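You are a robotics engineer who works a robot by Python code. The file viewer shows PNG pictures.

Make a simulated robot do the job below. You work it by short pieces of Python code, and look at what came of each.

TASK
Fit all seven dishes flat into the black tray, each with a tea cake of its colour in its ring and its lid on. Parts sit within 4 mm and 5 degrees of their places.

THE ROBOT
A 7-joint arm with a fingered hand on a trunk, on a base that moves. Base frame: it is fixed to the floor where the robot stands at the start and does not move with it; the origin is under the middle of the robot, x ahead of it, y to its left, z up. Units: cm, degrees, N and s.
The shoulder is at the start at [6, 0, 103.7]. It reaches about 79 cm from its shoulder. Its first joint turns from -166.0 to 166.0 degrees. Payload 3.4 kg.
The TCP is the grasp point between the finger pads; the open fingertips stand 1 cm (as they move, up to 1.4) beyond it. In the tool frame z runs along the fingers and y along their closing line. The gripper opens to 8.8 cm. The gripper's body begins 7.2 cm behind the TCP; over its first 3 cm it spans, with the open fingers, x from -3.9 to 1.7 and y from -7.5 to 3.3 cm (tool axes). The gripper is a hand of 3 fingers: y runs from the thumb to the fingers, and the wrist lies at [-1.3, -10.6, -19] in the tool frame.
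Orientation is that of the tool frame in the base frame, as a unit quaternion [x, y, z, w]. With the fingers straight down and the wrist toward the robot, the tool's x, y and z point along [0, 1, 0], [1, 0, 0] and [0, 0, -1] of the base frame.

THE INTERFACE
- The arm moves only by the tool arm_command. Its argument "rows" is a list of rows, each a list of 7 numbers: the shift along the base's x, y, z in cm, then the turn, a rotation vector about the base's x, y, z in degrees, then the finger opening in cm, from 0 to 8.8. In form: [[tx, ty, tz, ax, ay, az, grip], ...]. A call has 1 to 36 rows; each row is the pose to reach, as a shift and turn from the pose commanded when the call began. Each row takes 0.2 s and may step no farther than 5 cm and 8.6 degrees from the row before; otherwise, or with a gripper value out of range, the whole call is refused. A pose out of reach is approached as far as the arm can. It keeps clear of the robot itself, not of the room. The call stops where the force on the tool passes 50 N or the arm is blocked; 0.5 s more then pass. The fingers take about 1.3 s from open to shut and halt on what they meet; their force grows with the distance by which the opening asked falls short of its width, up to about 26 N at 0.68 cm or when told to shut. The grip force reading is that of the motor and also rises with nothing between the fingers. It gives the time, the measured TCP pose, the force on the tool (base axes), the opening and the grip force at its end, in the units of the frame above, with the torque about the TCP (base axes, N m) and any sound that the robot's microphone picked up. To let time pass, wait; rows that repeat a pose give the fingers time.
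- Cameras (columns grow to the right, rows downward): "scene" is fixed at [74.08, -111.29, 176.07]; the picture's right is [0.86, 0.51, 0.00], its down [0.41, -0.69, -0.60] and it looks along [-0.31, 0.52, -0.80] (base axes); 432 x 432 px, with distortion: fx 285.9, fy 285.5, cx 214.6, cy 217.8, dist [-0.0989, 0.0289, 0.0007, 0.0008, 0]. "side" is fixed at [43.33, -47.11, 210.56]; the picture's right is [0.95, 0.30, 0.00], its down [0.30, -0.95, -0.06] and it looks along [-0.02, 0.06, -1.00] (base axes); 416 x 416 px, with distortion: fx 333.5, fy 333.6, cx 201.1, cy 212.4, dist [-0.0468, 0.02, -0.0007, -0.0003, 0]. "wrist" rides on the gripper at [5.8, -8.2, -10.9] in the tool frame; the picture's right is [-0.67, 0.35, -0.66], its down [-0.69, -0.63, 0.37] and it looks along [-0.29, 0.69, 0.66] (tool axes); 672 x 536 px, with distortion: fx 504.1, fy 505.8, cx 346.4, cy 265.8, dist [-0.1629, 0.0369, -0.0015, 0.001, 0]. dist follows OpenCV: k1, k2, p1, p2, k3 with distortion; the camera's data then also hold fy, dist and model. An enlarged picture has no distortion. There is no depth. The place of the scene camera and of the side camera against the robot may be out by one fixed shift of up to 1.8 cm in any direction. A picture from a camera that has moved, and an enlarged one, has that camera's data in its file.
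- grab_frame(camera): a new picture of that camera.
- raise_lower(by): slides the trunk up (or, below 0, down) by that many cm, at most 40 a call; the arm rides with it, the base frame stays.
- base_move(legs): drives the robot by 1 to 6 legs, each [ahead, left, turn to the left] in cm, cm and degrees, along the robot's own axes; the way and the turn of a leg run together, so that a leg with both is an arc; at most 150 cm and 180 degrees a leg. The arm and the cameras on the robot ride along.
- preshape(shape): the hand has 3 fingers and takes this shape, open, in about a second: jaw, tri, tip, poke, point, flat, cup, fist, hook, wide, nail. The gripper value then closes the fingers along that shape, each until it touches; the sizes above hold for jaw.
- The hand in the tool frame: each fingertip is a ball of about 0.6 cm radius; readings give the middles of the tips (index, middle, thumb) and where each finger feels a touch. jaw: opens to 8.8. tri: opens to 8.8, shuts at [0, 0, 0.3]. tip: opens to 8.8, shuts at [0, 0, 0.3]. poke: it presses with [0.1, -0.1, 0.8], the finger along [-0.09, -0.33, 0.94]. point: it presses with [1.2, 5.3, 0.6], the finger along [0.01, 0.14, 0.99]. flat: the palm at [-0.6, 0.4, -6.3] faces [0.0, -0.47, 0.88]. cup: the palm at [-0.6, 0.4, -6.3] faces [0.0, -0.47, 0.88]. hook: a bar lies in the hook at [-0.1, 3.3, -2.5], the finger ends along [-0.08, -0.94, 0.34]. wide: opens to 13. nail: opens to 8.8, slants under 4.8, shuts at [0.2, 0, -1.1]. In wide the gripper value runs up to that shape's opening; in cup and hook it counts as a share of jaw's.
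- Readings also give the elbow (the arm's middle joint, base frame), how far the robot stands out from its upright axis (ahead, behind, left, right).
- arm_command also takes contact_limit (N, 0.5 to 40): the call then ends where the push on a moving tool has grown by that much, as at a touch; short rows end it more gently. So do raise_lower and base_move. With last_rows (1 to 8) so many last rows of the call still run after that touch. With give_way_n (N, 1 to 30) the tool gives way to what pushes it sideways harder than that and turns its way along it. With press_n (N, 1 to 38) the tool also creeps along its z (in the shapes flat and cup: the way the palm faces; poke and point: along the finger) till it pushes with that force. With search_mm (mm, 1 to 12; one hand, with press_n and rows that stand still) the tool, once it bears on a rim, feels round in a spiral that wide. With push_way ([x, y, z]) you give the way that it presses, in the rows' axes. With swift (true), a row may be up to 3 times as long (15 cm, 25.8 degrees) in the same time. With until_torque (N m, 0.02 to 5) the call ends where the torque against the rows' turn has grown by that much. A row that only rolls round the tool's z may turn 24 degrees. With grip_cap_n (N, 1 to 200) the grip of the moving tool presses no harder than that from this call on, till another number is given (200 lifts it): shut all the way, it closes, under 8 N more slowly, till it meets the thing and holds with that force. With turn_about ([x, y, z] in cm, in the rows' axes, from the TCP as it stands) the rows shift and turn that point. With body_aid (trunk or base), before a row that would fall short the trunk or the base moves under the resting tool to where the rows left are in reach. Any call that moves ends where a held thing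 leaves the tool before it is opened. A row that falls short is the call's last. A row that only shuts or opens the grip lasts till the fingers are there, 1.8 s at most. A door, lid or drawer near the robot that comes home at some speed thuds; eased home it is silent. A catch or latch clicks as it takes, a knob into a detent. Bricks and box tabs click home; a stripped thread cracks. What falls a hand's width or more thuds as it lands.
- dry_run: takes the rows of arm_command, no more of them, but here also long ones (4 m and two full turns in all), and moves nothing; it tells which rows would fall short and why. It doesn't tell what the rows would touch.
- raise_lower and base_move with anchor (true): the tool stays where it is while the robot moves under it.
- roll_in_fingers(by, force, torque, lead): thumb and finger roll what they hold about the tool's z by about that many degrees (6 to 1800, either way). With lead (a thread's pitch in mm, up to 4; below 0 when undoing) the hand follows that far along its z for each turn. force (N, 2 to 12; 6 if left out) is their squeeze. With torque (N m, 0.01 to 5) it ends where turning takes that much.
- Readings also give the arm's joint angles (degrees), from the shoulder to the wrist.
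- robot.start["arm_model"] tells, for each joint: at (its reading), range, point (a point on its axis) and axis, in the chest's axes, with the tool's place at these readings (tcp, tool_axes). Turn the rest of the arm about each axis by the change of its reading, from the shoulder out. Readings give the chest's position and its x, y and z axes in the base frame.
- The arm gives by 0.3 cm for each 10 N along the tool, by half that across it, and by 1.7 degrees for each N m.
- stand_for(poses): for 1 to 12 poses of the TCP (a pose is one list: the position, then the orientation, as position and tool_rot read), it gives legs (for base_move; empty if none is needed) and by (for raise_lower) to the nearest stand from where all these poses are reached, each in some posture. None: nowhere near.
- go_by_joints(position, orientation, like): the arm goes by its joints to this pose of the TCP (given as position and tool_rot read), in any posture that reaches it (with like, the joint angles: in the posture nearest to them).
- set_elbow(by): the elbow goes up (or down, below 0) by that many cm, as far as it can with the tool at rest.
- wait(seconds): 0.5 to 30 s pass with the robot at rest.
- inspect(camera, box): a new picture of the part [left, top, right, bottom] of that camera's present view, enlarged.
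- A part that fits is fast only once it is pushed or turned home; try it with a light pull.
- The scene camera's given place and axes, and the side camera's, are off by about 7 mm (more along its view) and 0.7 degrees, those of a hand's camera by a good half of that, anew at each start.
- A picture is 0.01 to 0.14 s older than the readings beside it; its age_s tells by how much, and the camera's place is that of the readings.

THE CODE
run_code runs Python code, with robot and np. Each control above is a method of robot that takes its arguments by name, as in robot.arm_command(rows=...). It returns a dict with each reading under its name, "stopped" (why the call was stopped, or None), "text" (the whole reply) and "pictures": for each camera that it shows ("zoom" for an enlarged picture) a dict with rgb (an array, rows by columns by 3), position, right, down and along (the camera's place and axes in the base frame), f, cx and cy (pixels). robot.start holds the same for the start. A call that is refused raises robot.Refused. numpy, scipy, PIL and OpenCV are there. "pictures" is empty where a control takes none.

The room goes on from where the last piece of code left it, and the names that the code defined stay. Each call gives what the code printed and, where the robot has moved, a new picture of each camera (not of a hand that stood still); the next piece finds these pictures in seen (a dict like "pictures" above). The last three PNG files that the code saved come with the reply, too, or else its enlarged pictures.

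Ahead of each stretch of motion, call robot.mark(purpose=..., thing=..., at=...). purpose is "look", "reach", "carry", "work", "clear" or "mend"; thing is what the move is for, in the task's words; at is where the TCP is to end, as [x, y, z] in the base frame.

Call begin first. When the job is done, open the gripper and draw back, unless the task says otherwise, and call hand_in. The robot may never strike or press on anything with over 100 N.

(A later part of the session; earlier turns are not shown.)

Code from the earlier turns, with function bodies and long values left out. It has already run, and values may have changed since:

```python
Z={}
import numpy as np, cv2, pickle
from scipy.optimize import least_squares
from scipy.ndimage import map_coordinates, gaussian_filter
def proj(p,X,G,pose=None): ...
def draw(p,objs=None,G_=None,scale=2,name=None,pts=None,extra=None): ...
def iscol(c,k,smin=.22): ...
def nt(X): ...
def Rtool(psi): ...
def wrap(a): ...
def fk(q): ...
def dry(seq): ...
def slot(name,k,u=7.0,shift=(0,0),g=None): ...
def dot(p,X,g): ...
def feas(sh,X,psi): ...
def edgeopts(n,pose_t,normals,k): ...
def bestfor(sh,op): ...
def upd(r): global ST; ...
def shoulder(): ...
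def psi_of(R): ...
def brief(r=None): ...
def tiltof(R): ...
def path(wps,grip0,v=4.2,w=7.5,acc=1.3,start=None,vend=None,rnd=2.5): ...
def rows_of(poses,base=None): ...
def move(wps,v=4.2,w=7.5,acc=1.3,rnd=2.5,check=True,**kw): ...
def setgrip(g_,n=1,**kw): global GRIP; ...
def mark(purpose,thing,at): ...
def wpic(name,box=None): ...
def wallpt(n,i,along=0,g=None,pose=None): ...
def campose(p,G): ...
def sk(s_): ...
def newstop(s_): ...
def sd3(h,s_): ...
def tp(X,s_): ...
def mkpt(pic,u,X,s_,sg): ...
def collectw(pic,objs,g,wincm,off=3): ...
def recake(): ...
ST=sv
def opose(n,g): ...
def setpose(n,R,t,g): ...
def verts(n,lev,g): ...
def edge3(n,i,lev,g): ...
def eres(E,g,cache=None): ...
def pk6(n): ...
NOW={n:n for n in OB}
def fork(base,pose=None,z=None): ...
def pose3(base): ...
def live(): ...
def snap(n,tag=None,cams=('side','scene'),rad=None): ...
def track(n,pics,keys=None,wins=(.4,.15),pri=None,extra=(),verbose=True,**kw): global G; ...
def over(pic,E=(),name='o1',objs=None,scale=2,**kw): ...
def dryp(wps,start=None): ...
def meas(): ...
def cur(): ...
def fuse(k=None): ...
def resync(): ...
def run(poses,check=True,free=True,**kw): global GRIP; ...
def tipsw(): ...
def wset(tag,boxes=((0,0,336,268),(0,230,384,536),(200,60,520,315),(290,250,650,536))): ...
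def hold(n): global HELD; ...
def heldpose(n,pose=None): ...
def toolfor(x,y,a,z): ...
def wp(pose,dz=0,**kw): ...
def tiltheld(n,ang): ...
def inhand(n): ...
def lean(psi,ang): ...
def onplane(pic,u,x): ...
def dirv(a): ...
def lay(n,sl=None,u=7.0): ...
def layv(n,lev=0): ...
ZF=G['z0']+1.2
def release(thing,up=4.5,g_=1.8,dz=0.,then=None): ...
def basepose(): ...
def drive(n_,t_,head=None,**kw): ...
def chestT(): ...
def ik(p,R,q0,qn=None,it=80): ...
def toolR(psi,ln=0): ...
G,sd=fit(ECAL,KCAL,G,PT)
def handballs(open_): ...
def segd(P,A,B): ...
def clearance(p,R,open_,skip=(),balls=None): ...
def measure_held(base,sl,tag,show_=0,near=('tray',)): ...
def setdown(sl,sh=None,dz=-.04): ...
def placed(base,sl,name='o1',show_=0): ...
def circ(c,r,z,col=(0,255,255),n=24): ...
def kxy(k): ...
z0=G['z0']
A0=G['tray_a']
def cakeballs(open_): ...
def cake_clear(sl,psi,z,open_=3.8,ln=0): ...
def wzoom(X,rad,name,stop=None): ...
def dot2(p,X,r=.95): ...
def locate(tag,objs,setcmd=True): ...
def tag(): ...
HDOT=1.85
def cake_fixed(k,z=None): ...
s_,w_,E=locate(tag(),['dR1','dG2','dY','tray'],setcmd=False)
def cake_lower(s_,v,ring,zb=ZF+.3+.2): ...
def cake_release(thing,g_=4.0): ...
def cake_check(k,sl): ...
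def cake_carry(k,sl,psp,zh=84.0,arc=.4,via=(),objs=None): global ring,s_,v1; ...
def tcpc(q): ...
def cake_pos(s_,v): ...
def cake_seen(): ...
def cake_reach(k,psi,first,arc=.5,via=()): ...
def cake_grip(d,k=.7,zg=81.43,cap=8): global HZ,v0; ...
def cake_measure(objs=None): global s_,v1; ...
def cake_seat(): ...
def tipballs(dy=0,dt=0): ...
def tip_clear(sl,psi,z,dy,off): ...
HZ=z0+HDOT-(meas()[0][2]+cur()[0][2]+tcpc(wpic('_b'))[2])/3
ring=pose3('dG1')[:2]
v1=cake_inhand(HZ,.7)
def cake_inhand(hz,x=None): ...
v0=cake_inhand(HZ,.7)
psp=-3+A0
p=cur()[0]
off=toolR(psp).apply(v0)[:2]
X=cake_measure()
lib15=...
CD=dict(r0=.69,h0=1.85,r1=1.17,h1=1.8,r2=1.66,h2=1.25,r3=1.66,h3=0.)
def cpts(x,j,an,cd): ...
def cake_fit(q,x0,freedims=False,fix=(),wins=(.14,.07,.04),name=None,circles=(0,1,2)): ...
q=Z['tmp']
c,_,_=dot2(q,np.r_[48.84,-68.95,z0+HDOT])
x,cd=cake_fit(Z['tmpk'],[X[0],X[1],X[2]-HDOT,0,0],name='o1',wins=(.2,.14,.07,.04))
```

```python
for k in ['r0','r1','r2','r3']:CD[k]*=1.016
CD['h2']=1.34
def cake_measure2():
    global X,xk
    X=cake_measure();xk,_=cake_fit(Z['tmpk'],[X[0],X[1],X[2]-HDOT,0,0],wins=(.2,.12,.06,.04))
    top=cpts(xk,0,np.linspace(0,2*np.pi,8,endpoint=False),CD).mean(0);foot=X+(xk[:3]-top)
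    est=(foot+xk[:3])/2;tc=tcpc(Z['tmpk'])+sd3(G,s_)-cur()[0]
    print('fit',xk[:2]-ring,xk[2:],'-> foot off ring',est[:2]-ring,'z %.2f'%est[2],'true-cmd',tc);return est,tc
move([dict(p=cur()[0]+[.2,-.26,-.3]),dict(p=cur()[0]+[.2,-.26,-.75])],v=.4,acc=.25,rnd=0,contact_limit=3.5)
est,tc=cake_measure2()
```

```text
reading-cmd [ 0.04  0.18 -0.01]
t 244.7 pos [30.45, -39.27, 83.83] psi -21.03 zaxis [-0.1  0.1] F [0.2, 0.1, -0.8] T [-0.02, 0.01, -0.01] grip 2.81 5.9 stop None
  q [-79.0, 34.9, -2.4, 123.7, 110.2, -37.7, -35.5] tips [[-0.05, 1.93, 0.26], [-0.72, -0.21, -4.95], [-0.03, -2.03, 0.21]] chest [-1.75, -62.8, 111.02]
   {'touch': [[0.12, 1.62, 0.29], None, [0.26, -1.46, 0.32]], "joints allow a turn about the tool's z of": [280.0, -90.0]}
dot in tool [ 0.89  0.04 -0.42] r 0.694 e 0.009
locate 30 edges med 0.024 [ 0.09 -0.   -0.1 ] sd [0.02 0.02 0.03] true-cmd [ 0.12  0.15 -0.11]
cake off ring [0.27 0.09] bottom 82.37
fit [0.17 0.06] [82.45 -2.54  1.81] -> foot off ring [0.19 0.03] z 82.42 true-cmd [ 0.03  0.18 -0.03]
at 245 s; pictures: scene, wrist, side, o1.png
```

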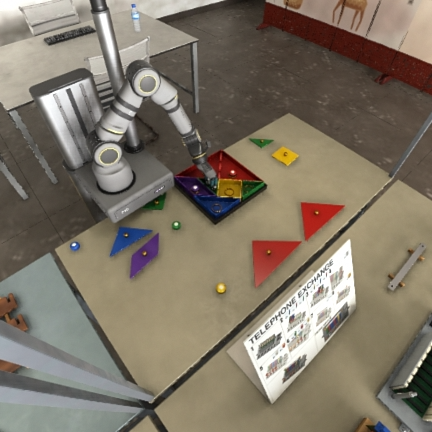

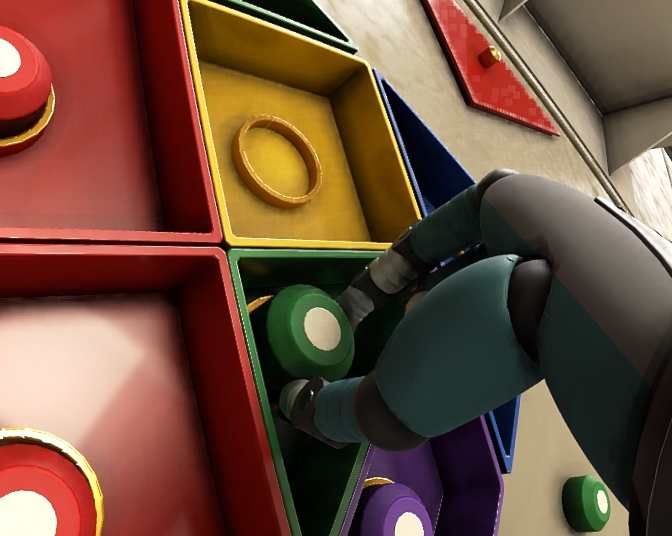

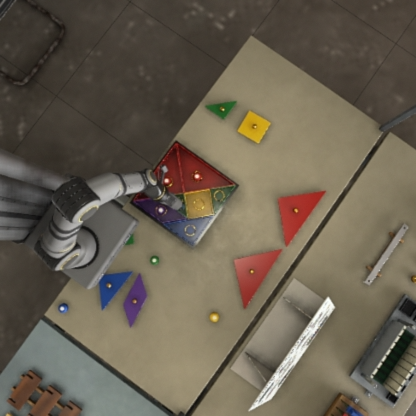

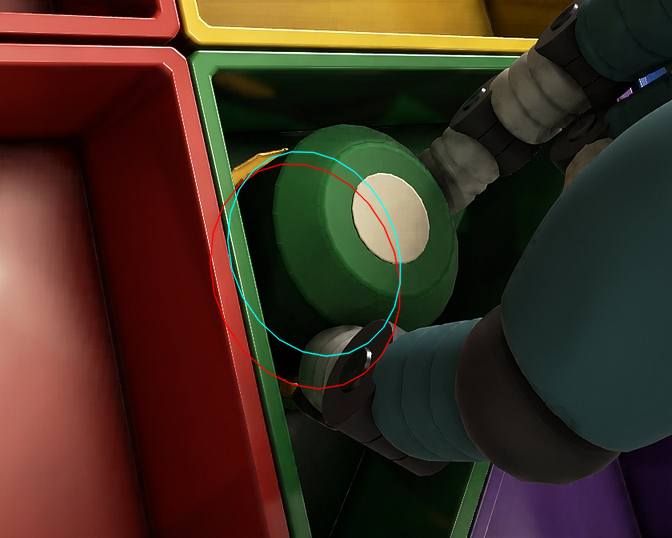

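```python
p=cur()[0];move([dict(p=p+[-.17,-.04,-.08]),dict(p=p+[-.17,-.04,-.62])],v=.3,acc=.2,rnd=0,contact_limit=3)
est,tc=cake_measure2()
```

```text
reading-cmd [-0.01  0.01 -0.02]
t 245.9 pos [30.24, -39.45, 83.2] psi -21.03 zaxis [0. 0.] F [-0.6, -0.3, -1.4] T [-0.01, -0.03, 0.04] grip 2.81 6.2 stop None
  q [-81.0, 36.1, -4.3, 123.7, 110.1, -36.5, -34.2] tips [[-0.05, 1.93, 0.26], [-0.72, -0.21, -4.95], [-0.03, -2.03, 0.21]] chest [-1.72, -62.85, 111.13]
   {'touch': [[0.12, 1.62, 0.26], None, [0.19, -1.4, 0.28]], "joints allow a turn about the tool's z of": [280.0, -90.0]}
dot in tool [ 0.93  0.   -0.46] r 0.699 e 0.009
locate 28 edges med 0.028 [-0.06  0.    0.06] sd [0.02 0.02 0.03] true-cmd [-0.07  0.01  0.04]
cake off ring [0.06 0.03] bottom 81.88
fit [ 0.01 -0.02] [81.9  -2.22  1.61] -> foot off ring [ 0.01 -0.03] z 81.89 true-cmd [0.02 0.1  0.05]
at 246 s; pictures: scene, wrist, side, o1.png
```

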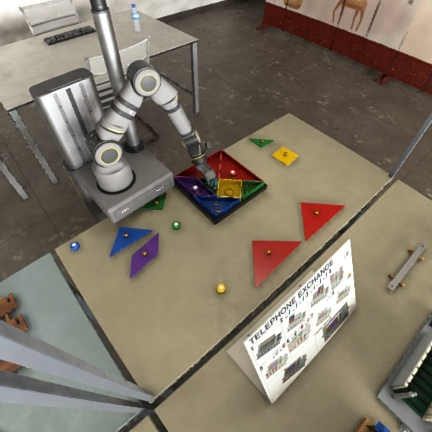

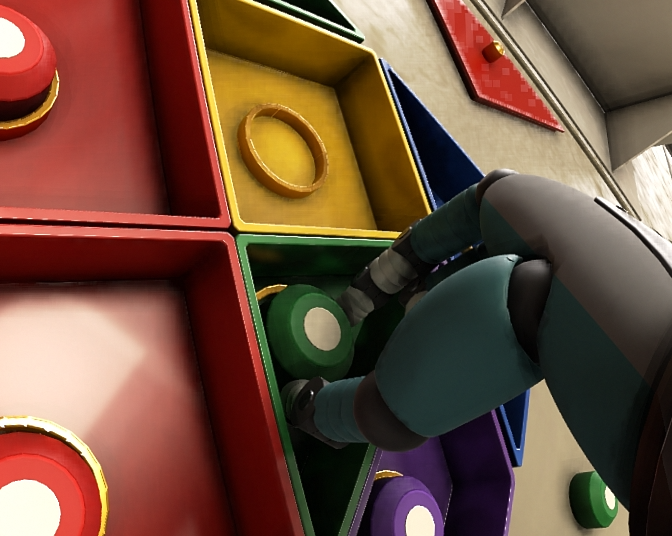

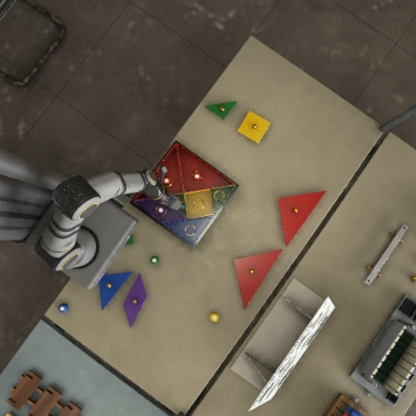

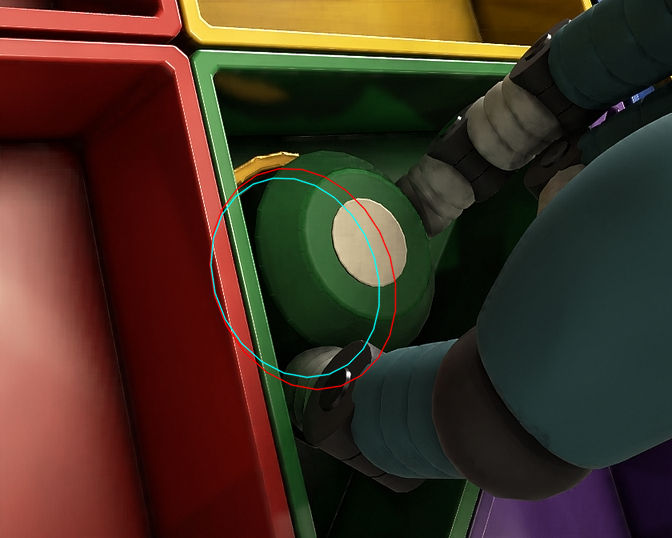

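```python
first=cake_release('green tea cake',3.3)
first[0]['grip']=3.3
d,r_=cake_reach('kY',5+A0,first,arc=.4)
cake_check('kG2','S2')
```

```text
reading-cmd [ 0.01  0.06 -0.04]
kY moved by [ 0.   -0.01]
  reading-cmd [0.08 0.12 0.13]
t 251.4 pos [57.16, -75.57, 83.33] psi -13.16 zaxis [-0.3 -0.1] F [-0.1, 0.5, 0.2] T [0.01, 0.01, 0.02] grip 4.82 0.1 stop None
  q [-4.6, 50.5, -0.8, 92.5, 43.7, 0.2, -43.0] tips [[0.0, 3.04, 0.3], [-0.7, -0.31, -4.06], [-0.04, -3.14, 0.26]] chest [-1.74, -62.96, 111.08]
   {"joints allow a turn about the tool's z of": [100.0, -90.0]}
cake from TCP [-0.06 -0.2 ] r 0.688 e 0.004
  kG2 side off ring [0.05 0.01] r 0.66 e 0.015
  kG2 scene off ring [0.   0.06] r 0.65 e 0.019
at 251 s; pictures: scene, wrist, side, o3.png
```

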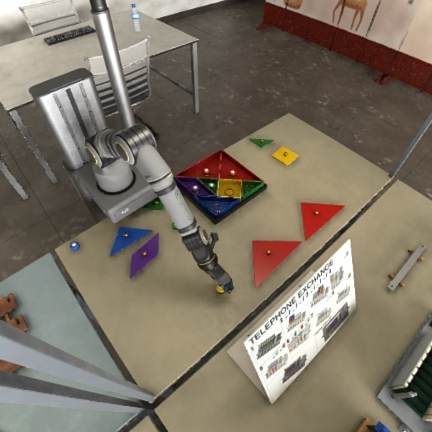

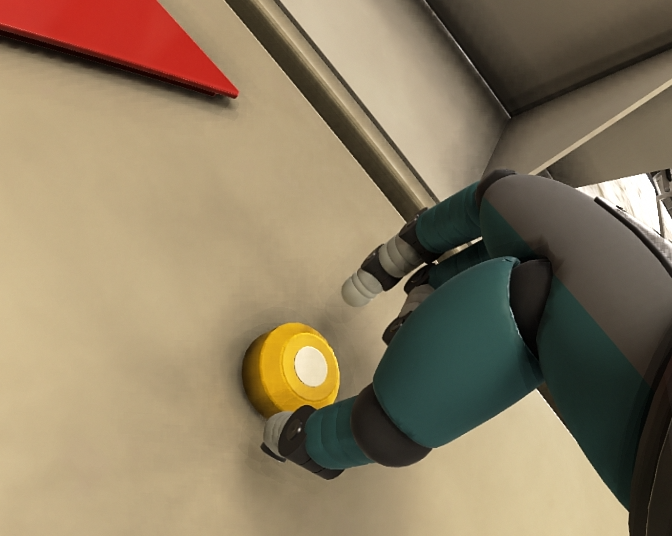

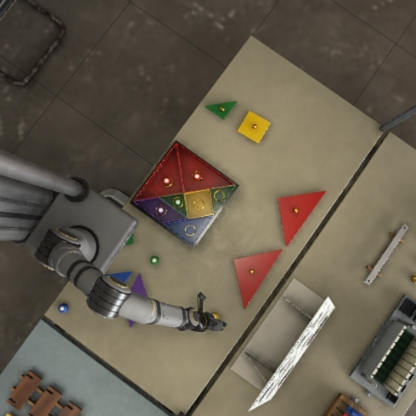

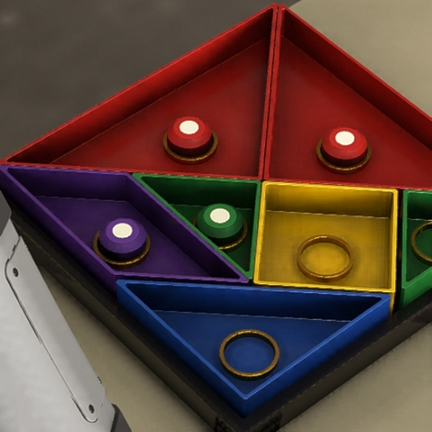

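```python
import inspect as _i, glob
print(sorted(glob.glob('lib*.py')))
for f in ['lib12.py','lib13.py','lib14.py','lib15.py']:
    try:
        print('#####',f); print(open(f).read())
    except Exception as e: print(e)
print(d, cur())
```

```text
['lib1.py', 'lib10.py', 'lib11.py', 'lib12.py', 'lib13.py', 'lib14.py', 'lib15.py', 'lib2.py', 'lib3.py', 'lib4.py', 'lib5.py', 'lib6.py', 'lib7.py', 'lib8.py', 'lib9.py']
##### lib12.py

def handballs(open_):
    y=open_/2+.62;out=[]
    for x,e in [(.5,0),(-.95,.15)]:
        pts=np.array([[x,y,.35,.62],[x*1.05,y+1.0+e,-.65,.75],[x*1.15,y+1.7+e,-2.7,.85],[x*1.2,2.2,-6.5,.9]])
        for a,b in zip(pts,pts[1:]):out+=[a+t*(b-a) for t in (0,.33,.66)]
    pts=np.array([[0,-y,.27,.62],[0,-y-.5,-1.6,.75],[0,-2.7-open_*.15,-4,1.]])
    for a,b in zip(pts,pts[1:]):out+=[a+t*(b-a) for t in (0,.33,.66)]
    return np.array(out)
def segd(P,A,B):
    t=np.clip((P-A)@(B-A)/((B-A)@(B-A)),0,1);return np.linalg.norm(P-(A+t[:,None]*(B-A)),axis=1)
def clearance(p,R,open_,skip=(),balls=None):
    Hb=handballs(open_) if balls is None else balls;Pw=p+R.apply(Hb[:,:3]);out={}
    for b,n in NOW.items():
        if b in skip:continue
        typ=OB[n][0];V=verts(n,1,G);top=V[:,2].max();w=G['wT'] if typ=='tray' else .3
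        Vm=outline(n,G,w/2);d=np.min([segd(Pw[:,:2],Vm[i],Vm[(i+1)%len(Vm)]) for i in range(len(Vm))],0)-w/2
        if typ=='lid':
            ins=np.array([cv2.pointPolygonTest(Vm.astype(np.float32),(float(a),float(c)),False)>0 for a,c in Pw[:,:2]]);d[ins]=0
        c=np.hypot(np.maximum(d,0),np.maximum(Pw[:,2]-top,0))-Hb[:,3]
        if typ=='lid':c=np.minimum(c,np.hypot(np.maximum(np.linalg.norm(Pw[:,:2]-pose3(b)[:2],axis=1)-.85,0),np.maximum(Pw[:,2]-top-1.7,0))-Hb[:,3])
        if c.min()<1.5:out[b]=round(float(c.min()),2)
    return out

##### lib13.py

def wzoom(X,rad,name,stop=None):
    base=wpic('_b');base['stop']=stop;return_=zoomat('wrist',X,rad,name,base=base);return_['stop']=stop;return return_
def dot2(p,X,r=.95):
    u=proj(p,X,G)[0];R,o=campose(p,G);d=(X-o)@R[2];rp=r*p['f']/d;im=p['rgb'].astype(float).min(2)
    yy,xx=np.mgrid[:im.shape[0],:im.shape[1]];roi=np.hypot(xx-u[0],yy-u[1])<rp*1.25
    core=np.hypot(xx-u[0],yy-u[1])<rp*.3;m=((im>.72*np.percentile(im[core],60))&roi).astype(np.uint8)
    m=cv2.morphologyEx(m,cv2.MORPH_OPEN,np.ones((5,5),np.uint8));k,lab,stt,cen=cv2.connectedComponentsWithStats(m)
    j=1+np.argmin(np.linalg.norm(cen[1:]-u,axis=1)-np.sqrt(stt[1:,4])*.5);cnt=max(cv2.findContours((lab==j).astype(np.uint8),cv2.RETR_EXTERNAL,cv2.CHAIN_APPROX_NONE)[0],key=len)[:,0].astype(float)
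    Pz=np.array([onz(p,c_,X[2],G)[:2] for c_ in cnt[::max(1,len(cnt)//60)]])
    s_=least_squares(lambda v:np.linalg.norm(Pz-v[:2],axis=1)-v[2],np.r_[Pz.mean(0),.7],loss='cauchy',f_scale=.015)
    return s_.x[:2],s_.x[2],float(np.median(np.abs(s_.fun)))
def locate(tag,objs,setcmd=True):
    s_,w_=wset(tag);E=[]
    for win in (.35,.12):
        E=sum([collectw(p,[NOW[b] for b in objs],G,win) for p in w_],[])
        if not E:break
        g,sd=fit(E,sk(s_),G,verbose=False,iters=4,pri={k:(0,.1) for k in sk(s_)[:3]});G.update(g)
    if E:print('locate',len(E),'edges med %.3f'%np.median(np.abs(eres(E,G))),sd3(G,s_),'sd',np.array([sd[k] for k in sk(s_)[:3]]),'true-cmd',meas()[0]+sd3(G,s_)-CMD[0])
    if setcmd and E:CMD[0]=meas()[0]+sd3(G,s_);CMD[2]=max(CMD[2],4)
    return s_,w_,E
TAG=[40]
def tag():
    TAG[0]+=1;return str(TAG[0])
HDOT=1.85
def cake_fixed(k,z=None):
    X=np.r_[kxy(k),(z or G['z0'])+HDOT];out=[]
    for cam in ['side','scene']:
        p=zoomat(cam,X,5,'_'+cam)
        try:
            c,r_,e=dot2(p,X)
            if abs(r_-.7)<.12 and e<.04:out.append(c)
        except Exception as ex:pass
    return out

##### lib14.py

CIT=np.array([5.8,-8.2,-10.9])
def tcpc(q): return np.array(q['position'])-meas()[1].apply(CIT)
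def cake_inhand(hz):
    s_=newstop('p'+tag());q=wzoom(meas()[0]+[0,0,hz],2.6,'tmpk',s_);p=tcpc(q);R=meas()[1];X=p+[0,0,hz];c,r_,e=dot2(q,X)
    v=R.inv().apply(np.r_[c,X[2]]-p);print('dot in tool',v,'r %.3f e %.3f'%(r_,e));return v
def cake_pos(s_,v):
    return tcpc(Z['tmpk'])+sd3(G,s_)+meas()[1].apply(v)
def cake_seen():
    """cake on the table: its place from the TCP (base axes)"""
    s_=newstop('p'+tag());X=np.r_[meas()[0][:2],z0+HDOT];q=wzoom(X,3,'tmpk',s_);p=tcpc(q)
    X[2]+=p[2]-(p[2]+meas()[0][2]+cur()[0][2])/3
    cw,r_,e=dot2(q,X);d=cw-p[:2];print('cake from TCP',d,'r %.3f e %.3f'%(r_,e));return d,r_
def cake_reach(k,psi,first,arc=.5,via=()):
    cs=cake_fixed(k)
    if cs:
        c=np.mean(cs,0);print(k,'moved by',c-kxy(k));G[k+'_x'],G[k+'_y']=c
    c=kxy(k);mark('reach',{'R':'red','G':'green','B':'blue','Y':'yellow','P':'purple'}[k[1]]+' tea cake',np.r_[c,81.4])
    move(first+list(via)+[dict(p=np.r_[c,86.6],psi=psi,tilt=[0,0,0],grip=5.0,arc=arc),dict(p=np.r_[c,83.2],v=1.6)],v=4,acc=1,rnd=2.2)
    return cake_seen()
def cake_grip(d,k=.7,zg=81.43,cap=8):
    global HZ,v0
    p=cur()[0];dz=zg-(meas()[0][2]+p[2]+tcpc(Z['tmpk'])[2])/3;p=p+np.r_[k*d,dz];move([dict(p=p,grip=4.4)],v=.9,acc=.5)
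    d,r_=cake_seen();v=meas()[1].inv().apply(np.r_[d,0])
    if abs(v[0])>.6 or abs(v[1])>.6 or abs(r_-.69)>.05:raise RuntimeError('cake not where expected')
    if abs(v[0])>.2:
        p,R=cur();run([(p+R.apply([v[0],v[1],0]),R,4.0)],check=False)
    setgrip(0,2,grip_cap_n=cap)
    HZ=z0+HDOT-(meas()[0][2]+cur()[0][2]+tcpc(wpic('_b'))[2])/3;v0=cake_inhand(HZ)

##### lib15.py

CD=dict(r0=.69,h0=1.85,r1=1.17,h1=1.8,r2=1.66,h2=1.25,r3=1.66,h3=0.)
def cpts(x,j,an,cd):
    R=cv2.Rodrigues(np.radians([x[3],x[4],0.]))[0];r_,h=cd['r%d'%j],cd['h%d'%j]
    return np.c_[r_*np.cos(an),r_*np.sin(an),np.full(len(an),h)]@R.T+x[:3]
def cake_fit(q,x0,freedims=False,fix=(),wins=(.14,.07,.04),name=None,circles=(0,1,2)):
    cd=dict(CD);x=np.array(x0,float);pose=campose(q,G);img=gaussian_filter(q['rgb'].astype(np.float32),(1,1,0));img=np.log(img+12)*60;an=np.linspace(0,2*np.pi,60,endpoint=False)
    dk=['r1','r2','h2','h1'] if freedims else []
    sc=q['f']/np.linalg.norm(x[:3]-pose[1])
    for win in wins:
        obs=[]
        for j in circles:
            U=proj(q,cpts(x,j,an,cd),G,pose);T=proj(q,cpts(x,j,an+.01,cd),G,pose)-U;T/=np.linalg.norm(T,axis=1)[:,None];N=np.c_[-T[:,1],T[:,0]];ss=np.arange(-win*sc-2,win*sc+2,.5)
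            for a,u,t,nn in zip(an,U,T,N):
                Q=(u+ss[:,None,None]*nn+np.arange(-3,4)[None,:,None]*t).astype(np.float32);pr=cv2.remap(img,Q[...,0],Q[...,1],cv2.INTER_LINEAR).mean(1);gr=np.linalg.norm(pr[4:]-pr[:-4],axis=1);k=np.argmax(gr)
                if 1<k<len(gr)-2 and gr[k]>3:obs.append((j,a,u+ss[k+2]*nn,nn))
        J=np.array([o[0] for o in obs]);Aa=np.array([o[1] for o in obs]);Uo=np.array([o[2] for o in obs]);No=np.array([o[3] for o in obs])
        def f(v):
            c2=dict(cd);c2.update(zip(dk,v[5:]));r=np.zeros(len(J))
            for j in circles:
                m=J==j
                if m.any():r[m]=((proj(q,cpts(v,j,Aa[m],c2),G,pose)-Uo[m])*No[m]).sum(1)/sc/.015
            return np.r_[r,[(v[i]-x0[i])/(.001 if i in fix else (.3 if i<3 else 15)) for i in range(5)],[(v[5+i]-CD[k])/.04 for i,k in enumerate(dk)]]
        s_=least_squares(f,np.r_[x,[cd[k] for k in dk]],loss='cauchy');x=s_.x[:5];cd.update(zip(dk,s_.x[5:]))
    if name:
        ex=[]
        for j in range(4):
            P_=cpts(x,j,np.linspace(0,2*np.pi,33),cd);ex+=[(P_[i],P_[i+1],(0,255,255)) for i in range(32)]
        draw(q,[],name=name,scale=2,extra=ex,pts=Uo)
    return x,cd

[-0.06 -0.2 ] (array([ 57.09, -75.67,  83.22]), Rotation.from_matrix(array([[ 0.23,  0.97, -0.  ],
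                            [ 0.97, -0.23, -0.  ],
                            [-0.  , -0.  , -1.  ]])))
at 251 s; pictures: none, as the robot has not moved
```

```python
v0=np.array([0,0,0.])
cake_grip(d)
brief()
print(v0,HZ)
cake_carry('kY','Q',0+A0)
```

```text
reading-cmd [-0.06  0.01  0.04]
t 252.6 pos [56.99, -75.81, 81.48] psi -13.16 zaxis [-0.3 -0.1] F [-0.1, -0.2, 0.8] T [0.02, -0.01, -0.02] grip 4.37 0.1 stop None
  q [-1.1, 53.4, 3.2, 91.6, 41.9, -2.5, -44.0] tips [[0.02, 2.77, 0.36], [-0.7, -0.31, -4.06], [0.05, -2.87, 0.31]] chest [-1.74, -62.96, 111.08]
   {"joints allow a turn about the tool's z of": [10.0, -90.0]}
cake from TCP [0.13 0.06] r 0.687 e 0.004
t 254.1 pos [56.97, -75.83, 81.46] psi -13.16 zaxis [-0.3 -0.1] F [-0.8, 0.0, 0.1] T [-0.01, 0.03, 0.01] grip 2.88 8.1 stop None
  q [-1.0, 53.4, 3.2, 91.6, 41.9, -2.5, -44.0] tips [[-0.02, 1.98, 0.31], [-0.74, -0.34, -4.63], [-0.03, -2.11, 0.3]] chest [-1.74, -62.96, 111.08]
   {'mean force': [-0.06, -0.19, 0.28], 'touch': [[-0.04, 1.7, 0.37], None, [-0.11, -1.65, 0.3]], "joints allow a turn about the tool's z of": [10.0, -90.0]}
dot in tool [ 0.1   0.06 -0.45] r 0.689 e 0.007
t 254.1 pos [56.97, -75.83, 81.46] psi -13.16 zaxis [-0.3 -0.1] F [-0.8, 0.0, 0.1] T [-0.01, 0.03, 0.01] grip 2.88 8.1 stop None
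  q [-1.0, 53.4, 3.2, 91.6, 41.9, -2.5, -44.0] tips [[-0.02, 1.98, 0.31], [-0.74, -0.34, -4.63], [-0.03, -2.11, 0.3]] chest [-1.74, -62.96, 111.08]
   {'mean force': [-0.06, -0.19, 0.28], 'touch': [[-0.04, 1.7, 0.37], None, [-0.11, -1.65, 0.3]], "joints allow a turn about the tool's z of": [10.0, -90.0]}
[ 0.1   0.06 -0.45] 0.45907986641184095
  reading-cmd [-0.17  0.2  -0.02]
t 259.6 pos [38.28, -36.75, 83.98] psi -17.57 zaxis [-0.2 -0.3] F [-0.2, -0.5, 0.0] T [-0.01, 0.0, -0.01] grip 2.89 7.9 stop None
  q [-109.2, 55.9, -47.9, 108.7, 4.6, 19.8, 76.3] tips [[-0.02, 1.98, 0.31], [-0.69, -0.19, -4.88], [0.13, -2.11, 0.29]] chest [-1.8, -62.87, 110.98]
   {'touch': [[0.04, 1.63, 0.32], None, [-0.06, -1.76, 0.33]], "joints allow a turn about the tool's z of": [130.0, -330.0]}
dot in tool [ 0.19  0.02 -0.48] r 0.692 e 0.003
locate 20 edges med 0.011 [-0.03 -0.01  0.08] sd [0.02 0.02 0.02] true-cmd [-0.18  0.16  0.07]
cake off ring [-0.04  0.16] bottom 82.54033793904865
at 260 s; pictures: scene, wrist, side, o1.png
```

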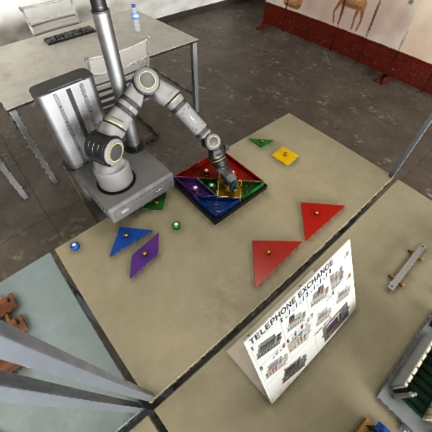

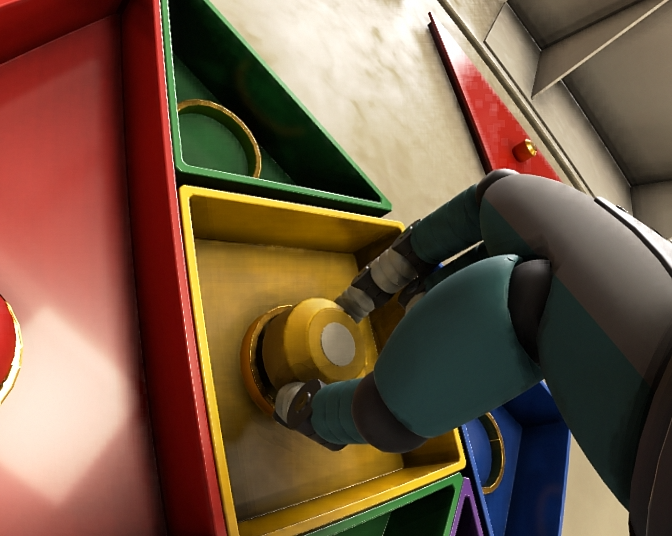

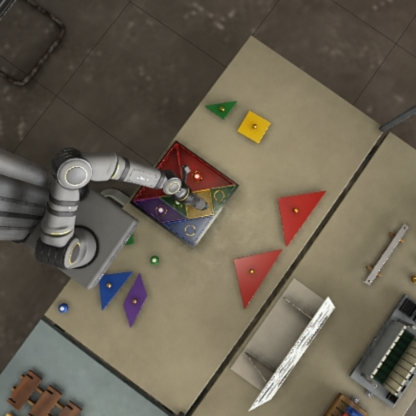

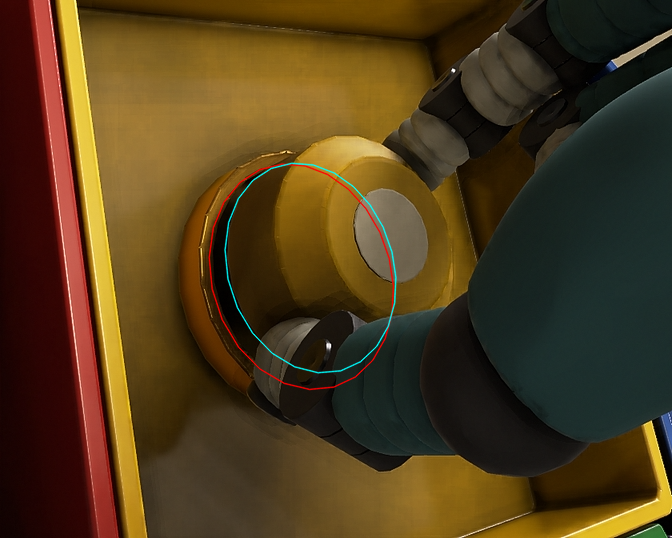

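```python
cake_seat()
q=wzoom(np.r_[ring,82.5],3.6,'tmpk',s_);draw(q,[],name='o1',scale=1,extra=circ(ring,1.82,ZF+.88,(255,0,0)))
```

```text
cake off ring [-0.04  0.16] down -0.7688708357747913
  reading-cmd [-0.02 -0.14  0.  ]
t 260.7 pos [38.44, -37.22, 83.23] psi -17.98 zaxis [ 0.2 -0.1] F [-0.9, -0.7, -0.7] T [0.03, 0.03, 0.05] grip 2.89 8.0 stop None
  q [-109.1, 57.4, -47.6, 108.7, 5.1, 18.7, 77.1] tips [[-0.02, 1.98, 0.31], [-0.69, -0.19, -4.88], [0.13, -2.11, 0.29]] chest [-1.81, -62.86, 110.97]
   {'touch': [[0.15, 1.62, 0.28], None, [0.06, -1.74, 0.34]], "joints allow a turn about the tool's z of": [130.0, -340.0]}
dot in tool [ 0.16  0.03 -0.47] r 0.692 e 0.004
at 261 s; pictures: scene, wrist, side, o1.png
```

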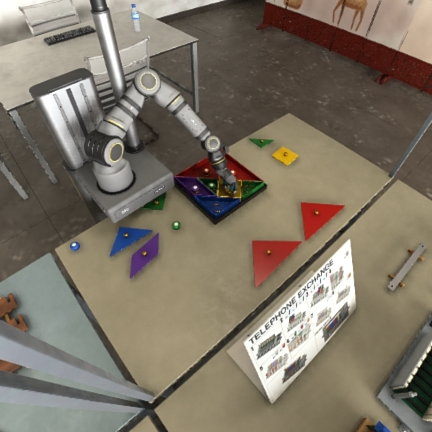

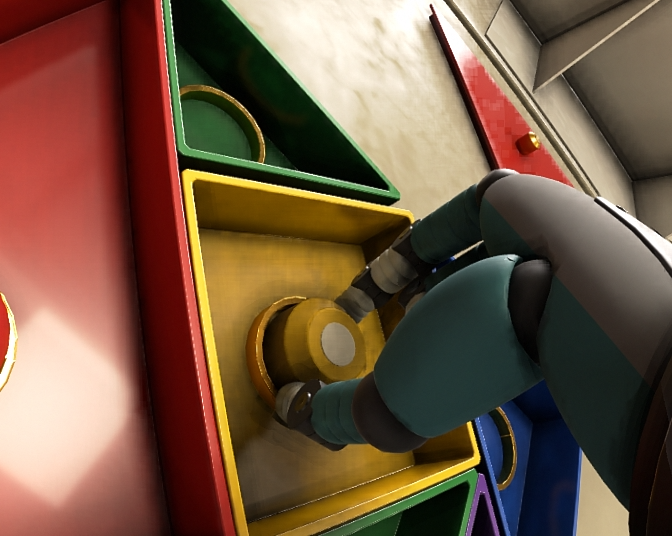

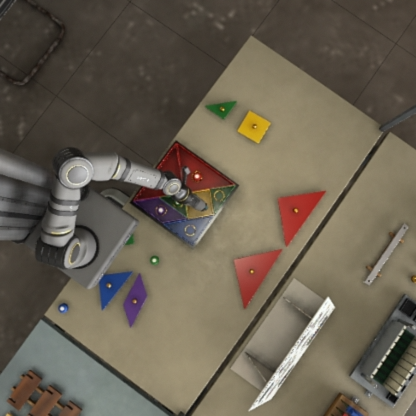

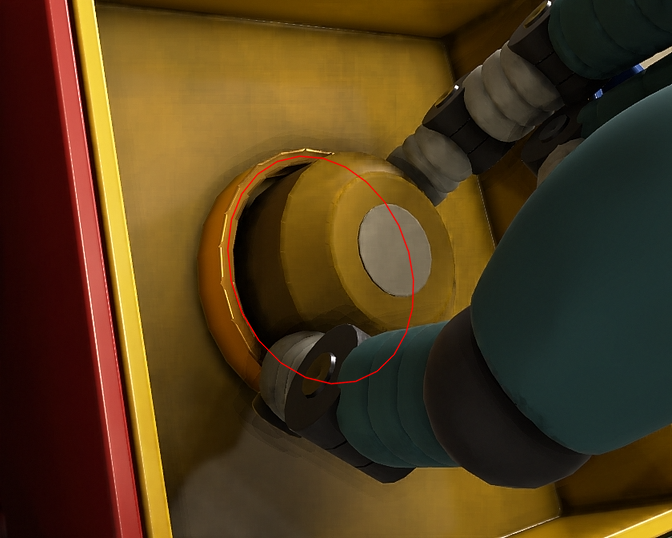

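```python
c=kxy('kB');print(nt(c))
p=cur()[0]
for psr in (0,-10):
  print(dryp([dict(p=np.r_[p[:2],86.8]),dict(p=np.r_[c,86.6],psi=psr+A0,tilt=[0,0,0],grip=5.0,arc=1),dict(p=np.r_[c,81.4],v=1.6)])[:300])
```

```text
[ 29.05 -85.71]
every row is in reach
every row is in reach
at 261 s; pictures: scene, wrist, side
```

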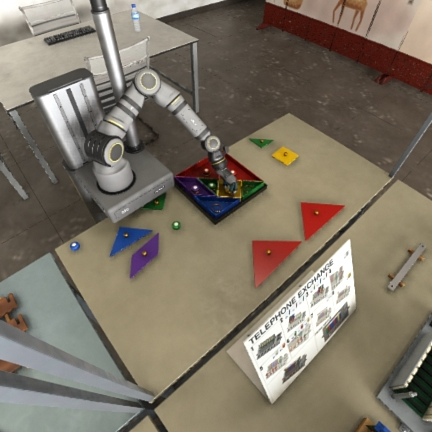

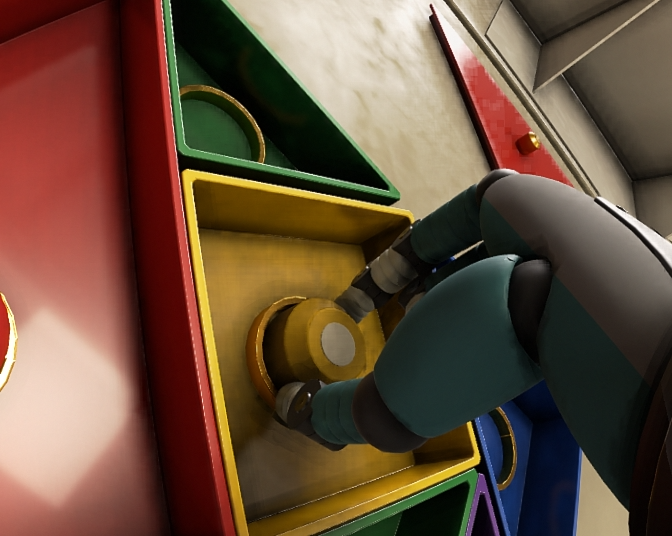

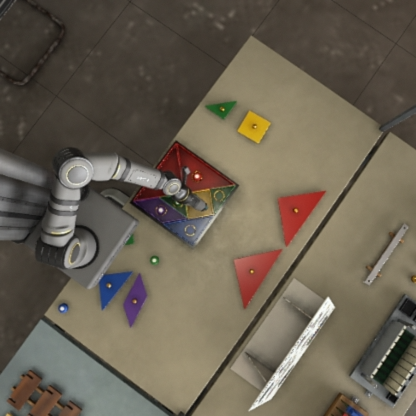

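```python
first=cake_release('yellow tea cake')
d,r_=cake_reach('kB',0+A0,first,arc=1)
cake_check('kY','Q')
```

```text
reading-cmd [-0.02 -0.11  0.  ]
kB moved by [0.03 0.01]
  reading-cmd [ 0.14 -0.18 -0.09]
t 269.2 pos [1.31, -90.66, 83.11] psi -18.07 zaxis [ 0.2 -0.1] F [-0.4, 0.0, 0.5] T [0.02, -0.01, -0.01] grip 4.9 0.0 stop None
  q [61.5, 41.2, -39.6, 134.7, -97.4, -62.9, 11.8] tips [[0.0, 2.99, 0.29], [-0.75, -0.42, -4.01], [0.06, -3.16, 0.23]] chest [-1.79, -62.93, 111.09]
   {"joints allow a turn about the tool's z of": [30.0, -220.0]}
cake from TCP [ 0.05 -0.01] r 0.694 e 0.006
  kY side off ring [-0.06 -0.05] r 0.65 e 0.013
  kY scene off ring [-0.06  0.04] r 0.63 e 0.017
at 269 s; pictures: scene, wrist, side, o3.png
```

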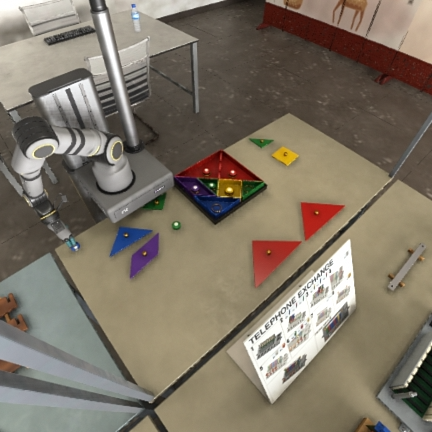

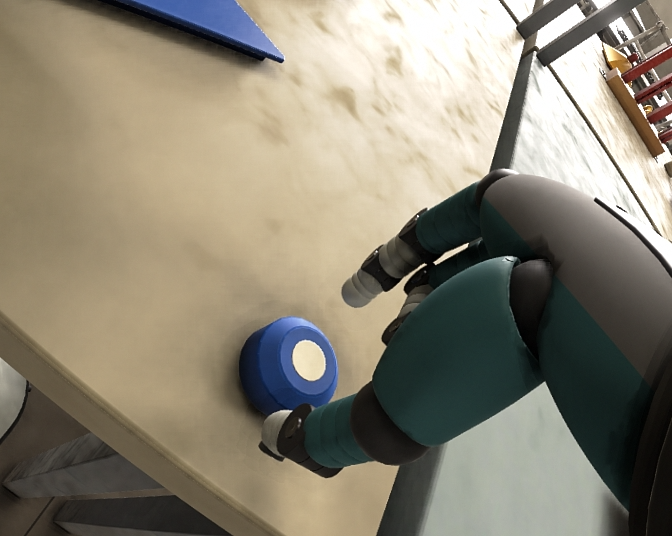

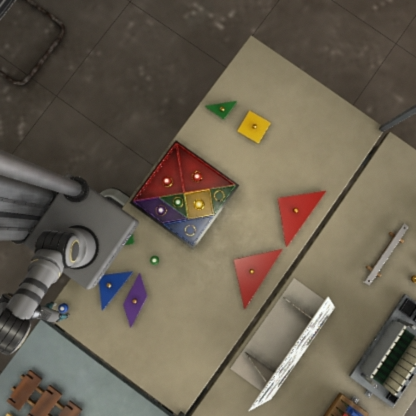

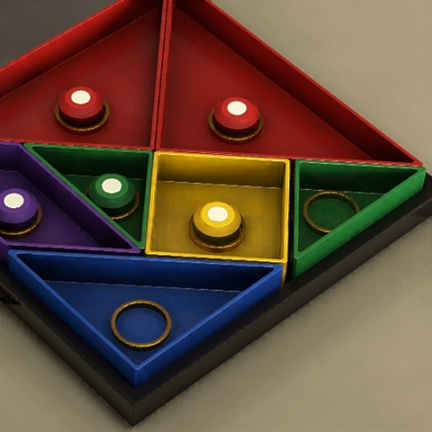

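```python
ringM=pose3('dB')[:2]
for psr in (35,45,55,65,75,90):
    print(psr,clearance(np.r_[ringM,83.2],toolR(psr+A0),4.0))
c=kxy('kB')
print(dryp([dict(p=np.r_[c,86.7]),dict(p=np.r_[ringM,86.8],psi=65+A0,arc=1),dict(p=np.r_[ringM,83.2])])[:300])
```

```text
35 {'dB': -0.69, 'tray': 0.55}
45 {'dB': -0.53, 'tray': 0.72}
55 {'dB': -0.18, 'tray': 0.99}
65 {'dB': 0.28, 'tray': 1.26}
75 {'dB': 0.12, 'dY': 1.15, 'tray': 1.1}
90 {'dB': -0.1, 'dY': 0.44, 'tray': 1.02}
every row is in reach
at 269 s; pictures: scene, wrist, side
```

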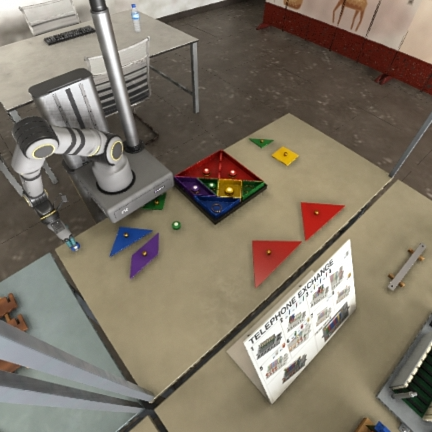

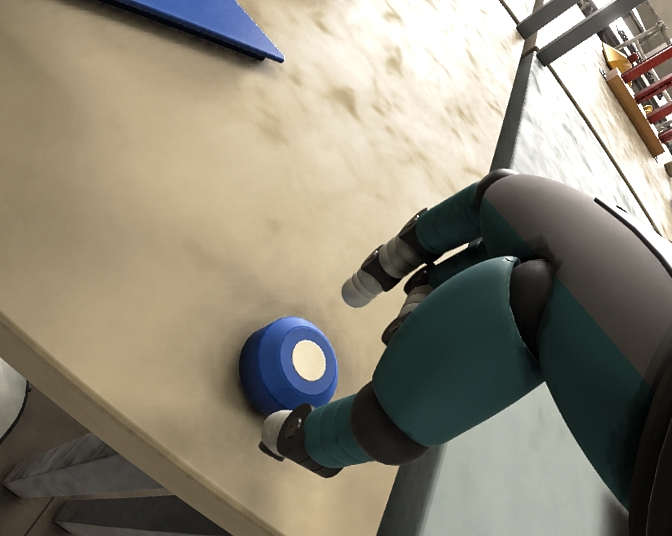

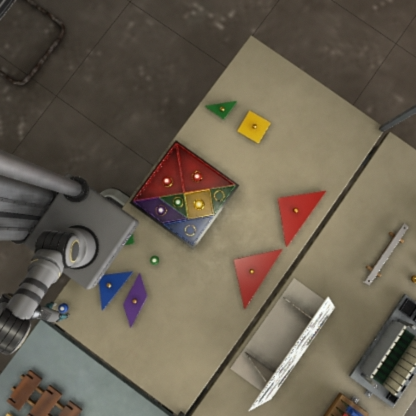

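```python
v0=np.array([0,0,0.])
cake_grip(d)
print(v0,HZ)
assert 2.6<ST['gripper']<3.3 if 'gripper' in ST else True
cake_carry('kB','M',69+A0,arc=1)
```

```text
reading-cmd [ 0.03 -0.15  0.01]
t 270.3 pos [1.25, -90.66, 81.52] psi -18.07 zaxis [ 0.3 -0.1] F [0.0, -0.4, -0.3] T [-0.02, -0.05, -0.01] grip 4.4 0.1 stop None
  q [63.2, 44.8, -37.5, 133.3, -94.6, -63.0, 9.3] tips [[-0.02, 2.77, 0.27], [-0.75, -0.42, -4.01], [0.0, -2.86, 0.14]] chest [-1.79, -62.94, 111.09]
   {"joints allow a turn about the tool's z of": [30.0, -220.0]}
cake from TCP [0.1  0.03] r 0.692 e 0.006
t 271.8 pos [1.26, -90.66, 81.51] psi -18.07 zaxis [ 0.2 -0.1] F [0.6, -0.7, -0.1] T [0.0, 0.0, 0.06] grip 2.89 8.4 stop None
  q [63.2, 44.8, -37.5, 133.3, -94.6, -63.0, 9.3] tips [[0.02, 1.91, 0.33], [-0.75, -0.28, -4.45], [0.14, -2.03, 0.21]] chest [-1.79, -62.93, 111.09]
   {'mean force': [-0.19, -0.14, 0.04], 'touch': [[-0.03, 1.62, 0.35], None, [0.15, -1.76, 0.19]], "joints allow a turn about the tool's z of": [30.0, -220.0]}
dot in tool [ 0.06  0.07 -0.37] r 0.687 e 0.005
[ 0.06  0.07 -0.37] 0.3986101705576459
  reading-cmd [ 0.13  0.27 -0.01]
t 277.9 pos [38.5, -46.98, 83.99] psi 51.21 zaxis [-0.1 -0.2] F [-1.0, -0.6, 0.1] T [-0.01, 0.0, -0.03] grip 2.83 8.1 stop None
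  q [-24.6, 32.6, 8.7, 128.8, -56.1, -20.0, 21.7] tips [[0.02, 1.91, 0.33], [-0.66, -0.21, -4.87], [0.14, -2.03, 0.21]] chest [-1.77, -62.86, 111.03]
   {'touch': [[0.01, 1.6, 0.29], None, [0.09, -1.65, 0.24]], "joints allow a turn about the tool's z of": [60.0, -320.0]}
dot in tool [ 0.   -0.01 -0.4 ] r 0.691 e 0.005
locate 35 edges med 0.011 [0.07 0.   0.01] sd [0.02 0.02 0.03] true-cmd [0.18 0.23 0.  ]
cake off ring [0.25 0.25] bottom 82.5626852508644
at 278 s; pictures: scene, wrist, side, o1.png
```

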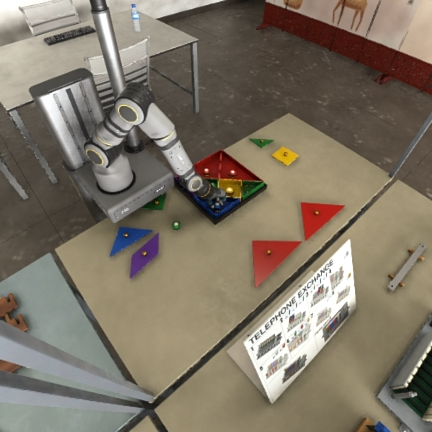

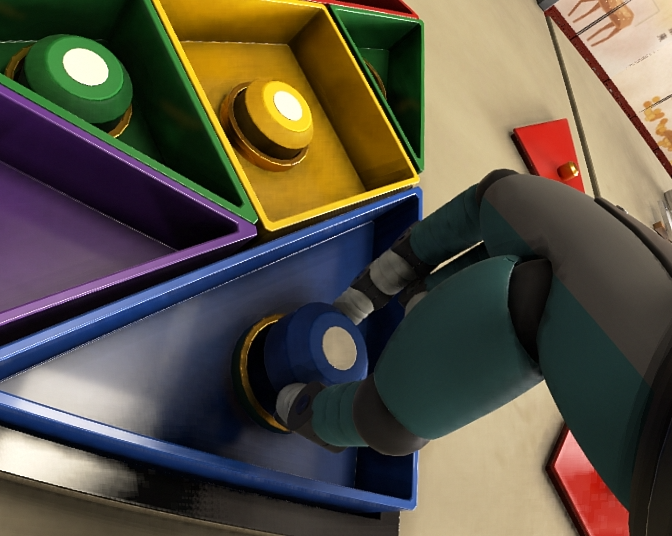

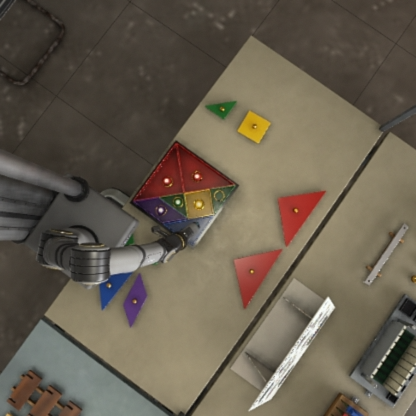

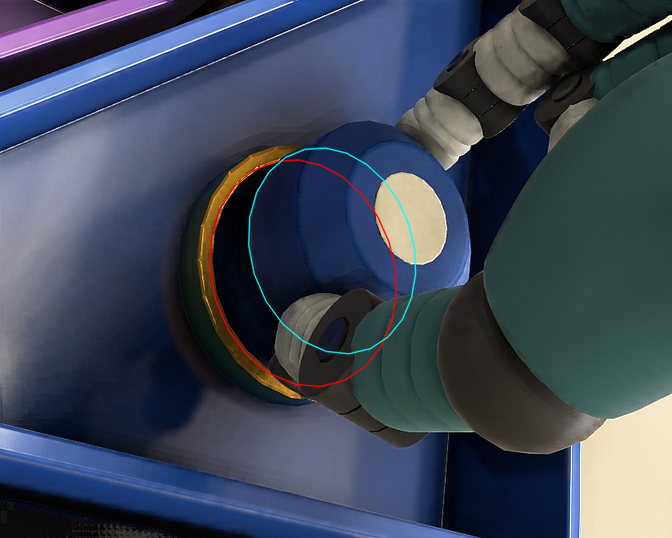

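```python
cake_seat()
q=wzoom(np.r_[ring,82.5],3.6,'tmpk',s_);draw(q,[],name='o1',scale=1,extra=circ(ring,1.82,ZF+.88,(255,0,0)))
print(kxy('kG1'),nt(kxy('kG1')))
```

```text
reading-cmd [ 0.12  0.13 -0.05]
t 278.9 pos [38.26, -47.33, 83.69] psi 51.10 zaxis [ 0.2 -0.2] F [-0.5, -0.3, 0.0] T [-0.03, -0.02, 0.02] grip 2.83 7.9 stop None
  q [-24.9, 32.8, 8.0, 129.4, -55.0, -20.9, 20.3] tips [[0.02, 1.91, 0.33], [-0.66, -0.21, -4.87], [0.14, -2.03, 0.21]] chest [-1.77, -62.86, 111.03]
   {'touch': [[-0.01, 1.61, 0.37], None, [0.09, -1.69, 0.12]], "joints allow a turn about the tool's z of": [60.0, -320.0]}
dot in tool [ 0.04 -0.07 -0.39] r 0.689 e 0.005
locate 35 edges med 0.017 [-0.08  0.08 -0.02] sd [0.02 0.02 0.03] true-cmd [ 0.02  0.18 -0.06]
cake off ring [-0.05 -0.13] bottom 82.32
cake off ring [-0.05 -0.13] down -0.5521138774978027
  reading-cmd [0.04 0.16 0.  ]
t 280.4 pos [38.25, -47.14, 83.18] psi 51.10 zaxis [ 0.1 -0.1] F [0.1, 0.4, -0.3] T [0.02, 0.04, -0.02] grip 2.83 8.3 stop None
  q [-26.0, 34.2, 7.2, 128.9, -53.0, -21.6, 18.6] tips [[0.02, 1.91, 0.33], [-0.66, -0.21, -4.87], [0.14, -2.03, 0.21]] chest [-1.77, -62.86, 111.03]
   {'touch': [[-0.06, 1.57, 0.23], None, [0.1, -1.73, 0.2]], "joints allow a turn about the tool's z of": [60.0, -320.0]}
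dot in tool [ 0.04 -0.06 -0.37] r 0.686 e 0.004
[ 28.84 -62.31] [ 46.68 -50.34]
at 280 s; pictures: scene, wrist, side, o1.png
```

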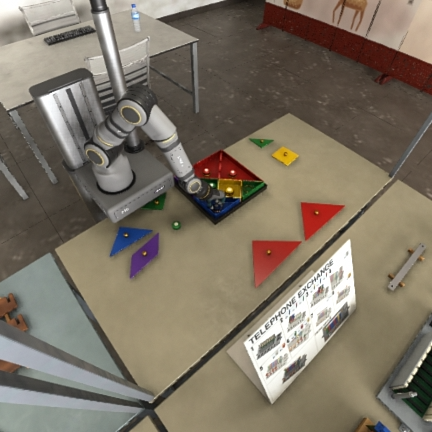

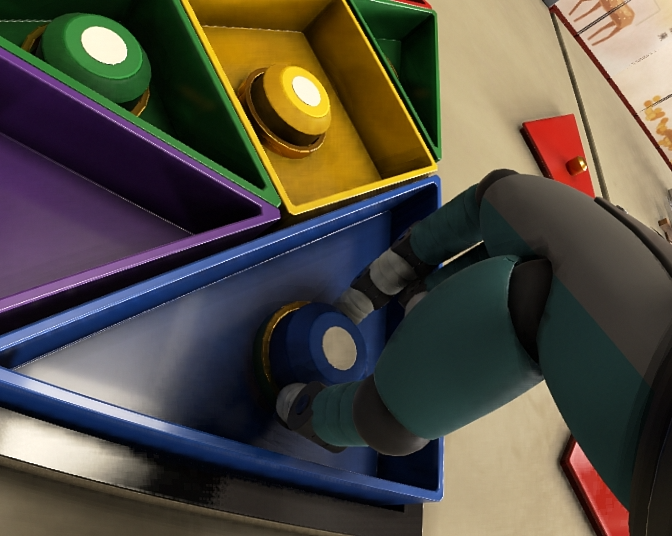

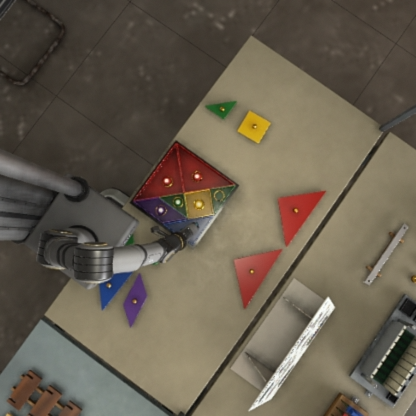

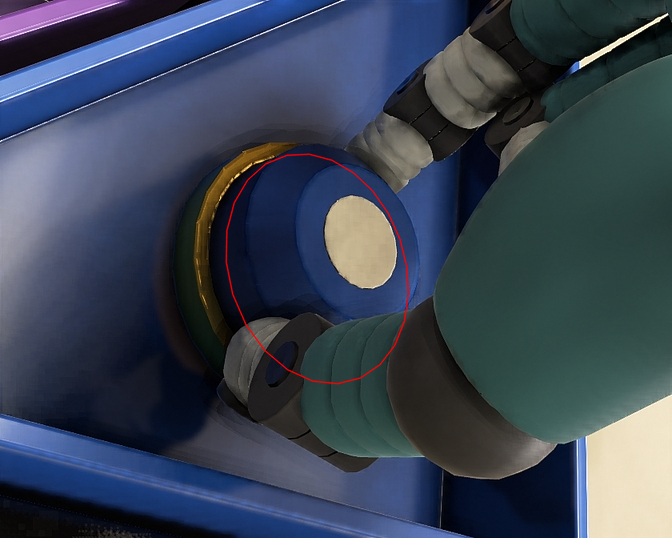

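```python
est,tc=cake_measure2()
c=kxy('kG1');p=cur()[0];ringS=pose3('dG2')[:2]
for psr in (87,95):
  print(dryp([dict(p=np.r_[p[:2],86.8]),dict(p=np.r_[c,86.6],psi=psr+A0,tilt=[0,0,0],grip=5.0,arc=.3),dict(p=np.r_[c,81.4],v=1.6),dict(p=np.r_[c,86.6]),dict(p=np.r_[ringS,86.8],psi=87+A0),dict(p=np.r_[ringS,83.2])])[:300])
print(lay(NOW['dG2'],'S1'))
```

```text
dot in tool [ 0.04 -0.06 -0.37] r 0.686 e 0.004
locate 34 edges med 0.013 [0.14 0.07 0.14] sd [0.02 0.02 0.03] true-cmd [0.17 0.21 0.14]
cake off ring [-0.07  0.02] bottom 81.70
fit [-0.13 -0.03] [81.76 -1.31  0.31] -> foot off ring [-0.1  -0.03] z 81.73 true-cmd [0.09 0.07 0.01]
every row is in reach
every row is in reach
[0.02 0.32 0.05]
at 280 s; pictures: scene, wrist, side, o1.png
```

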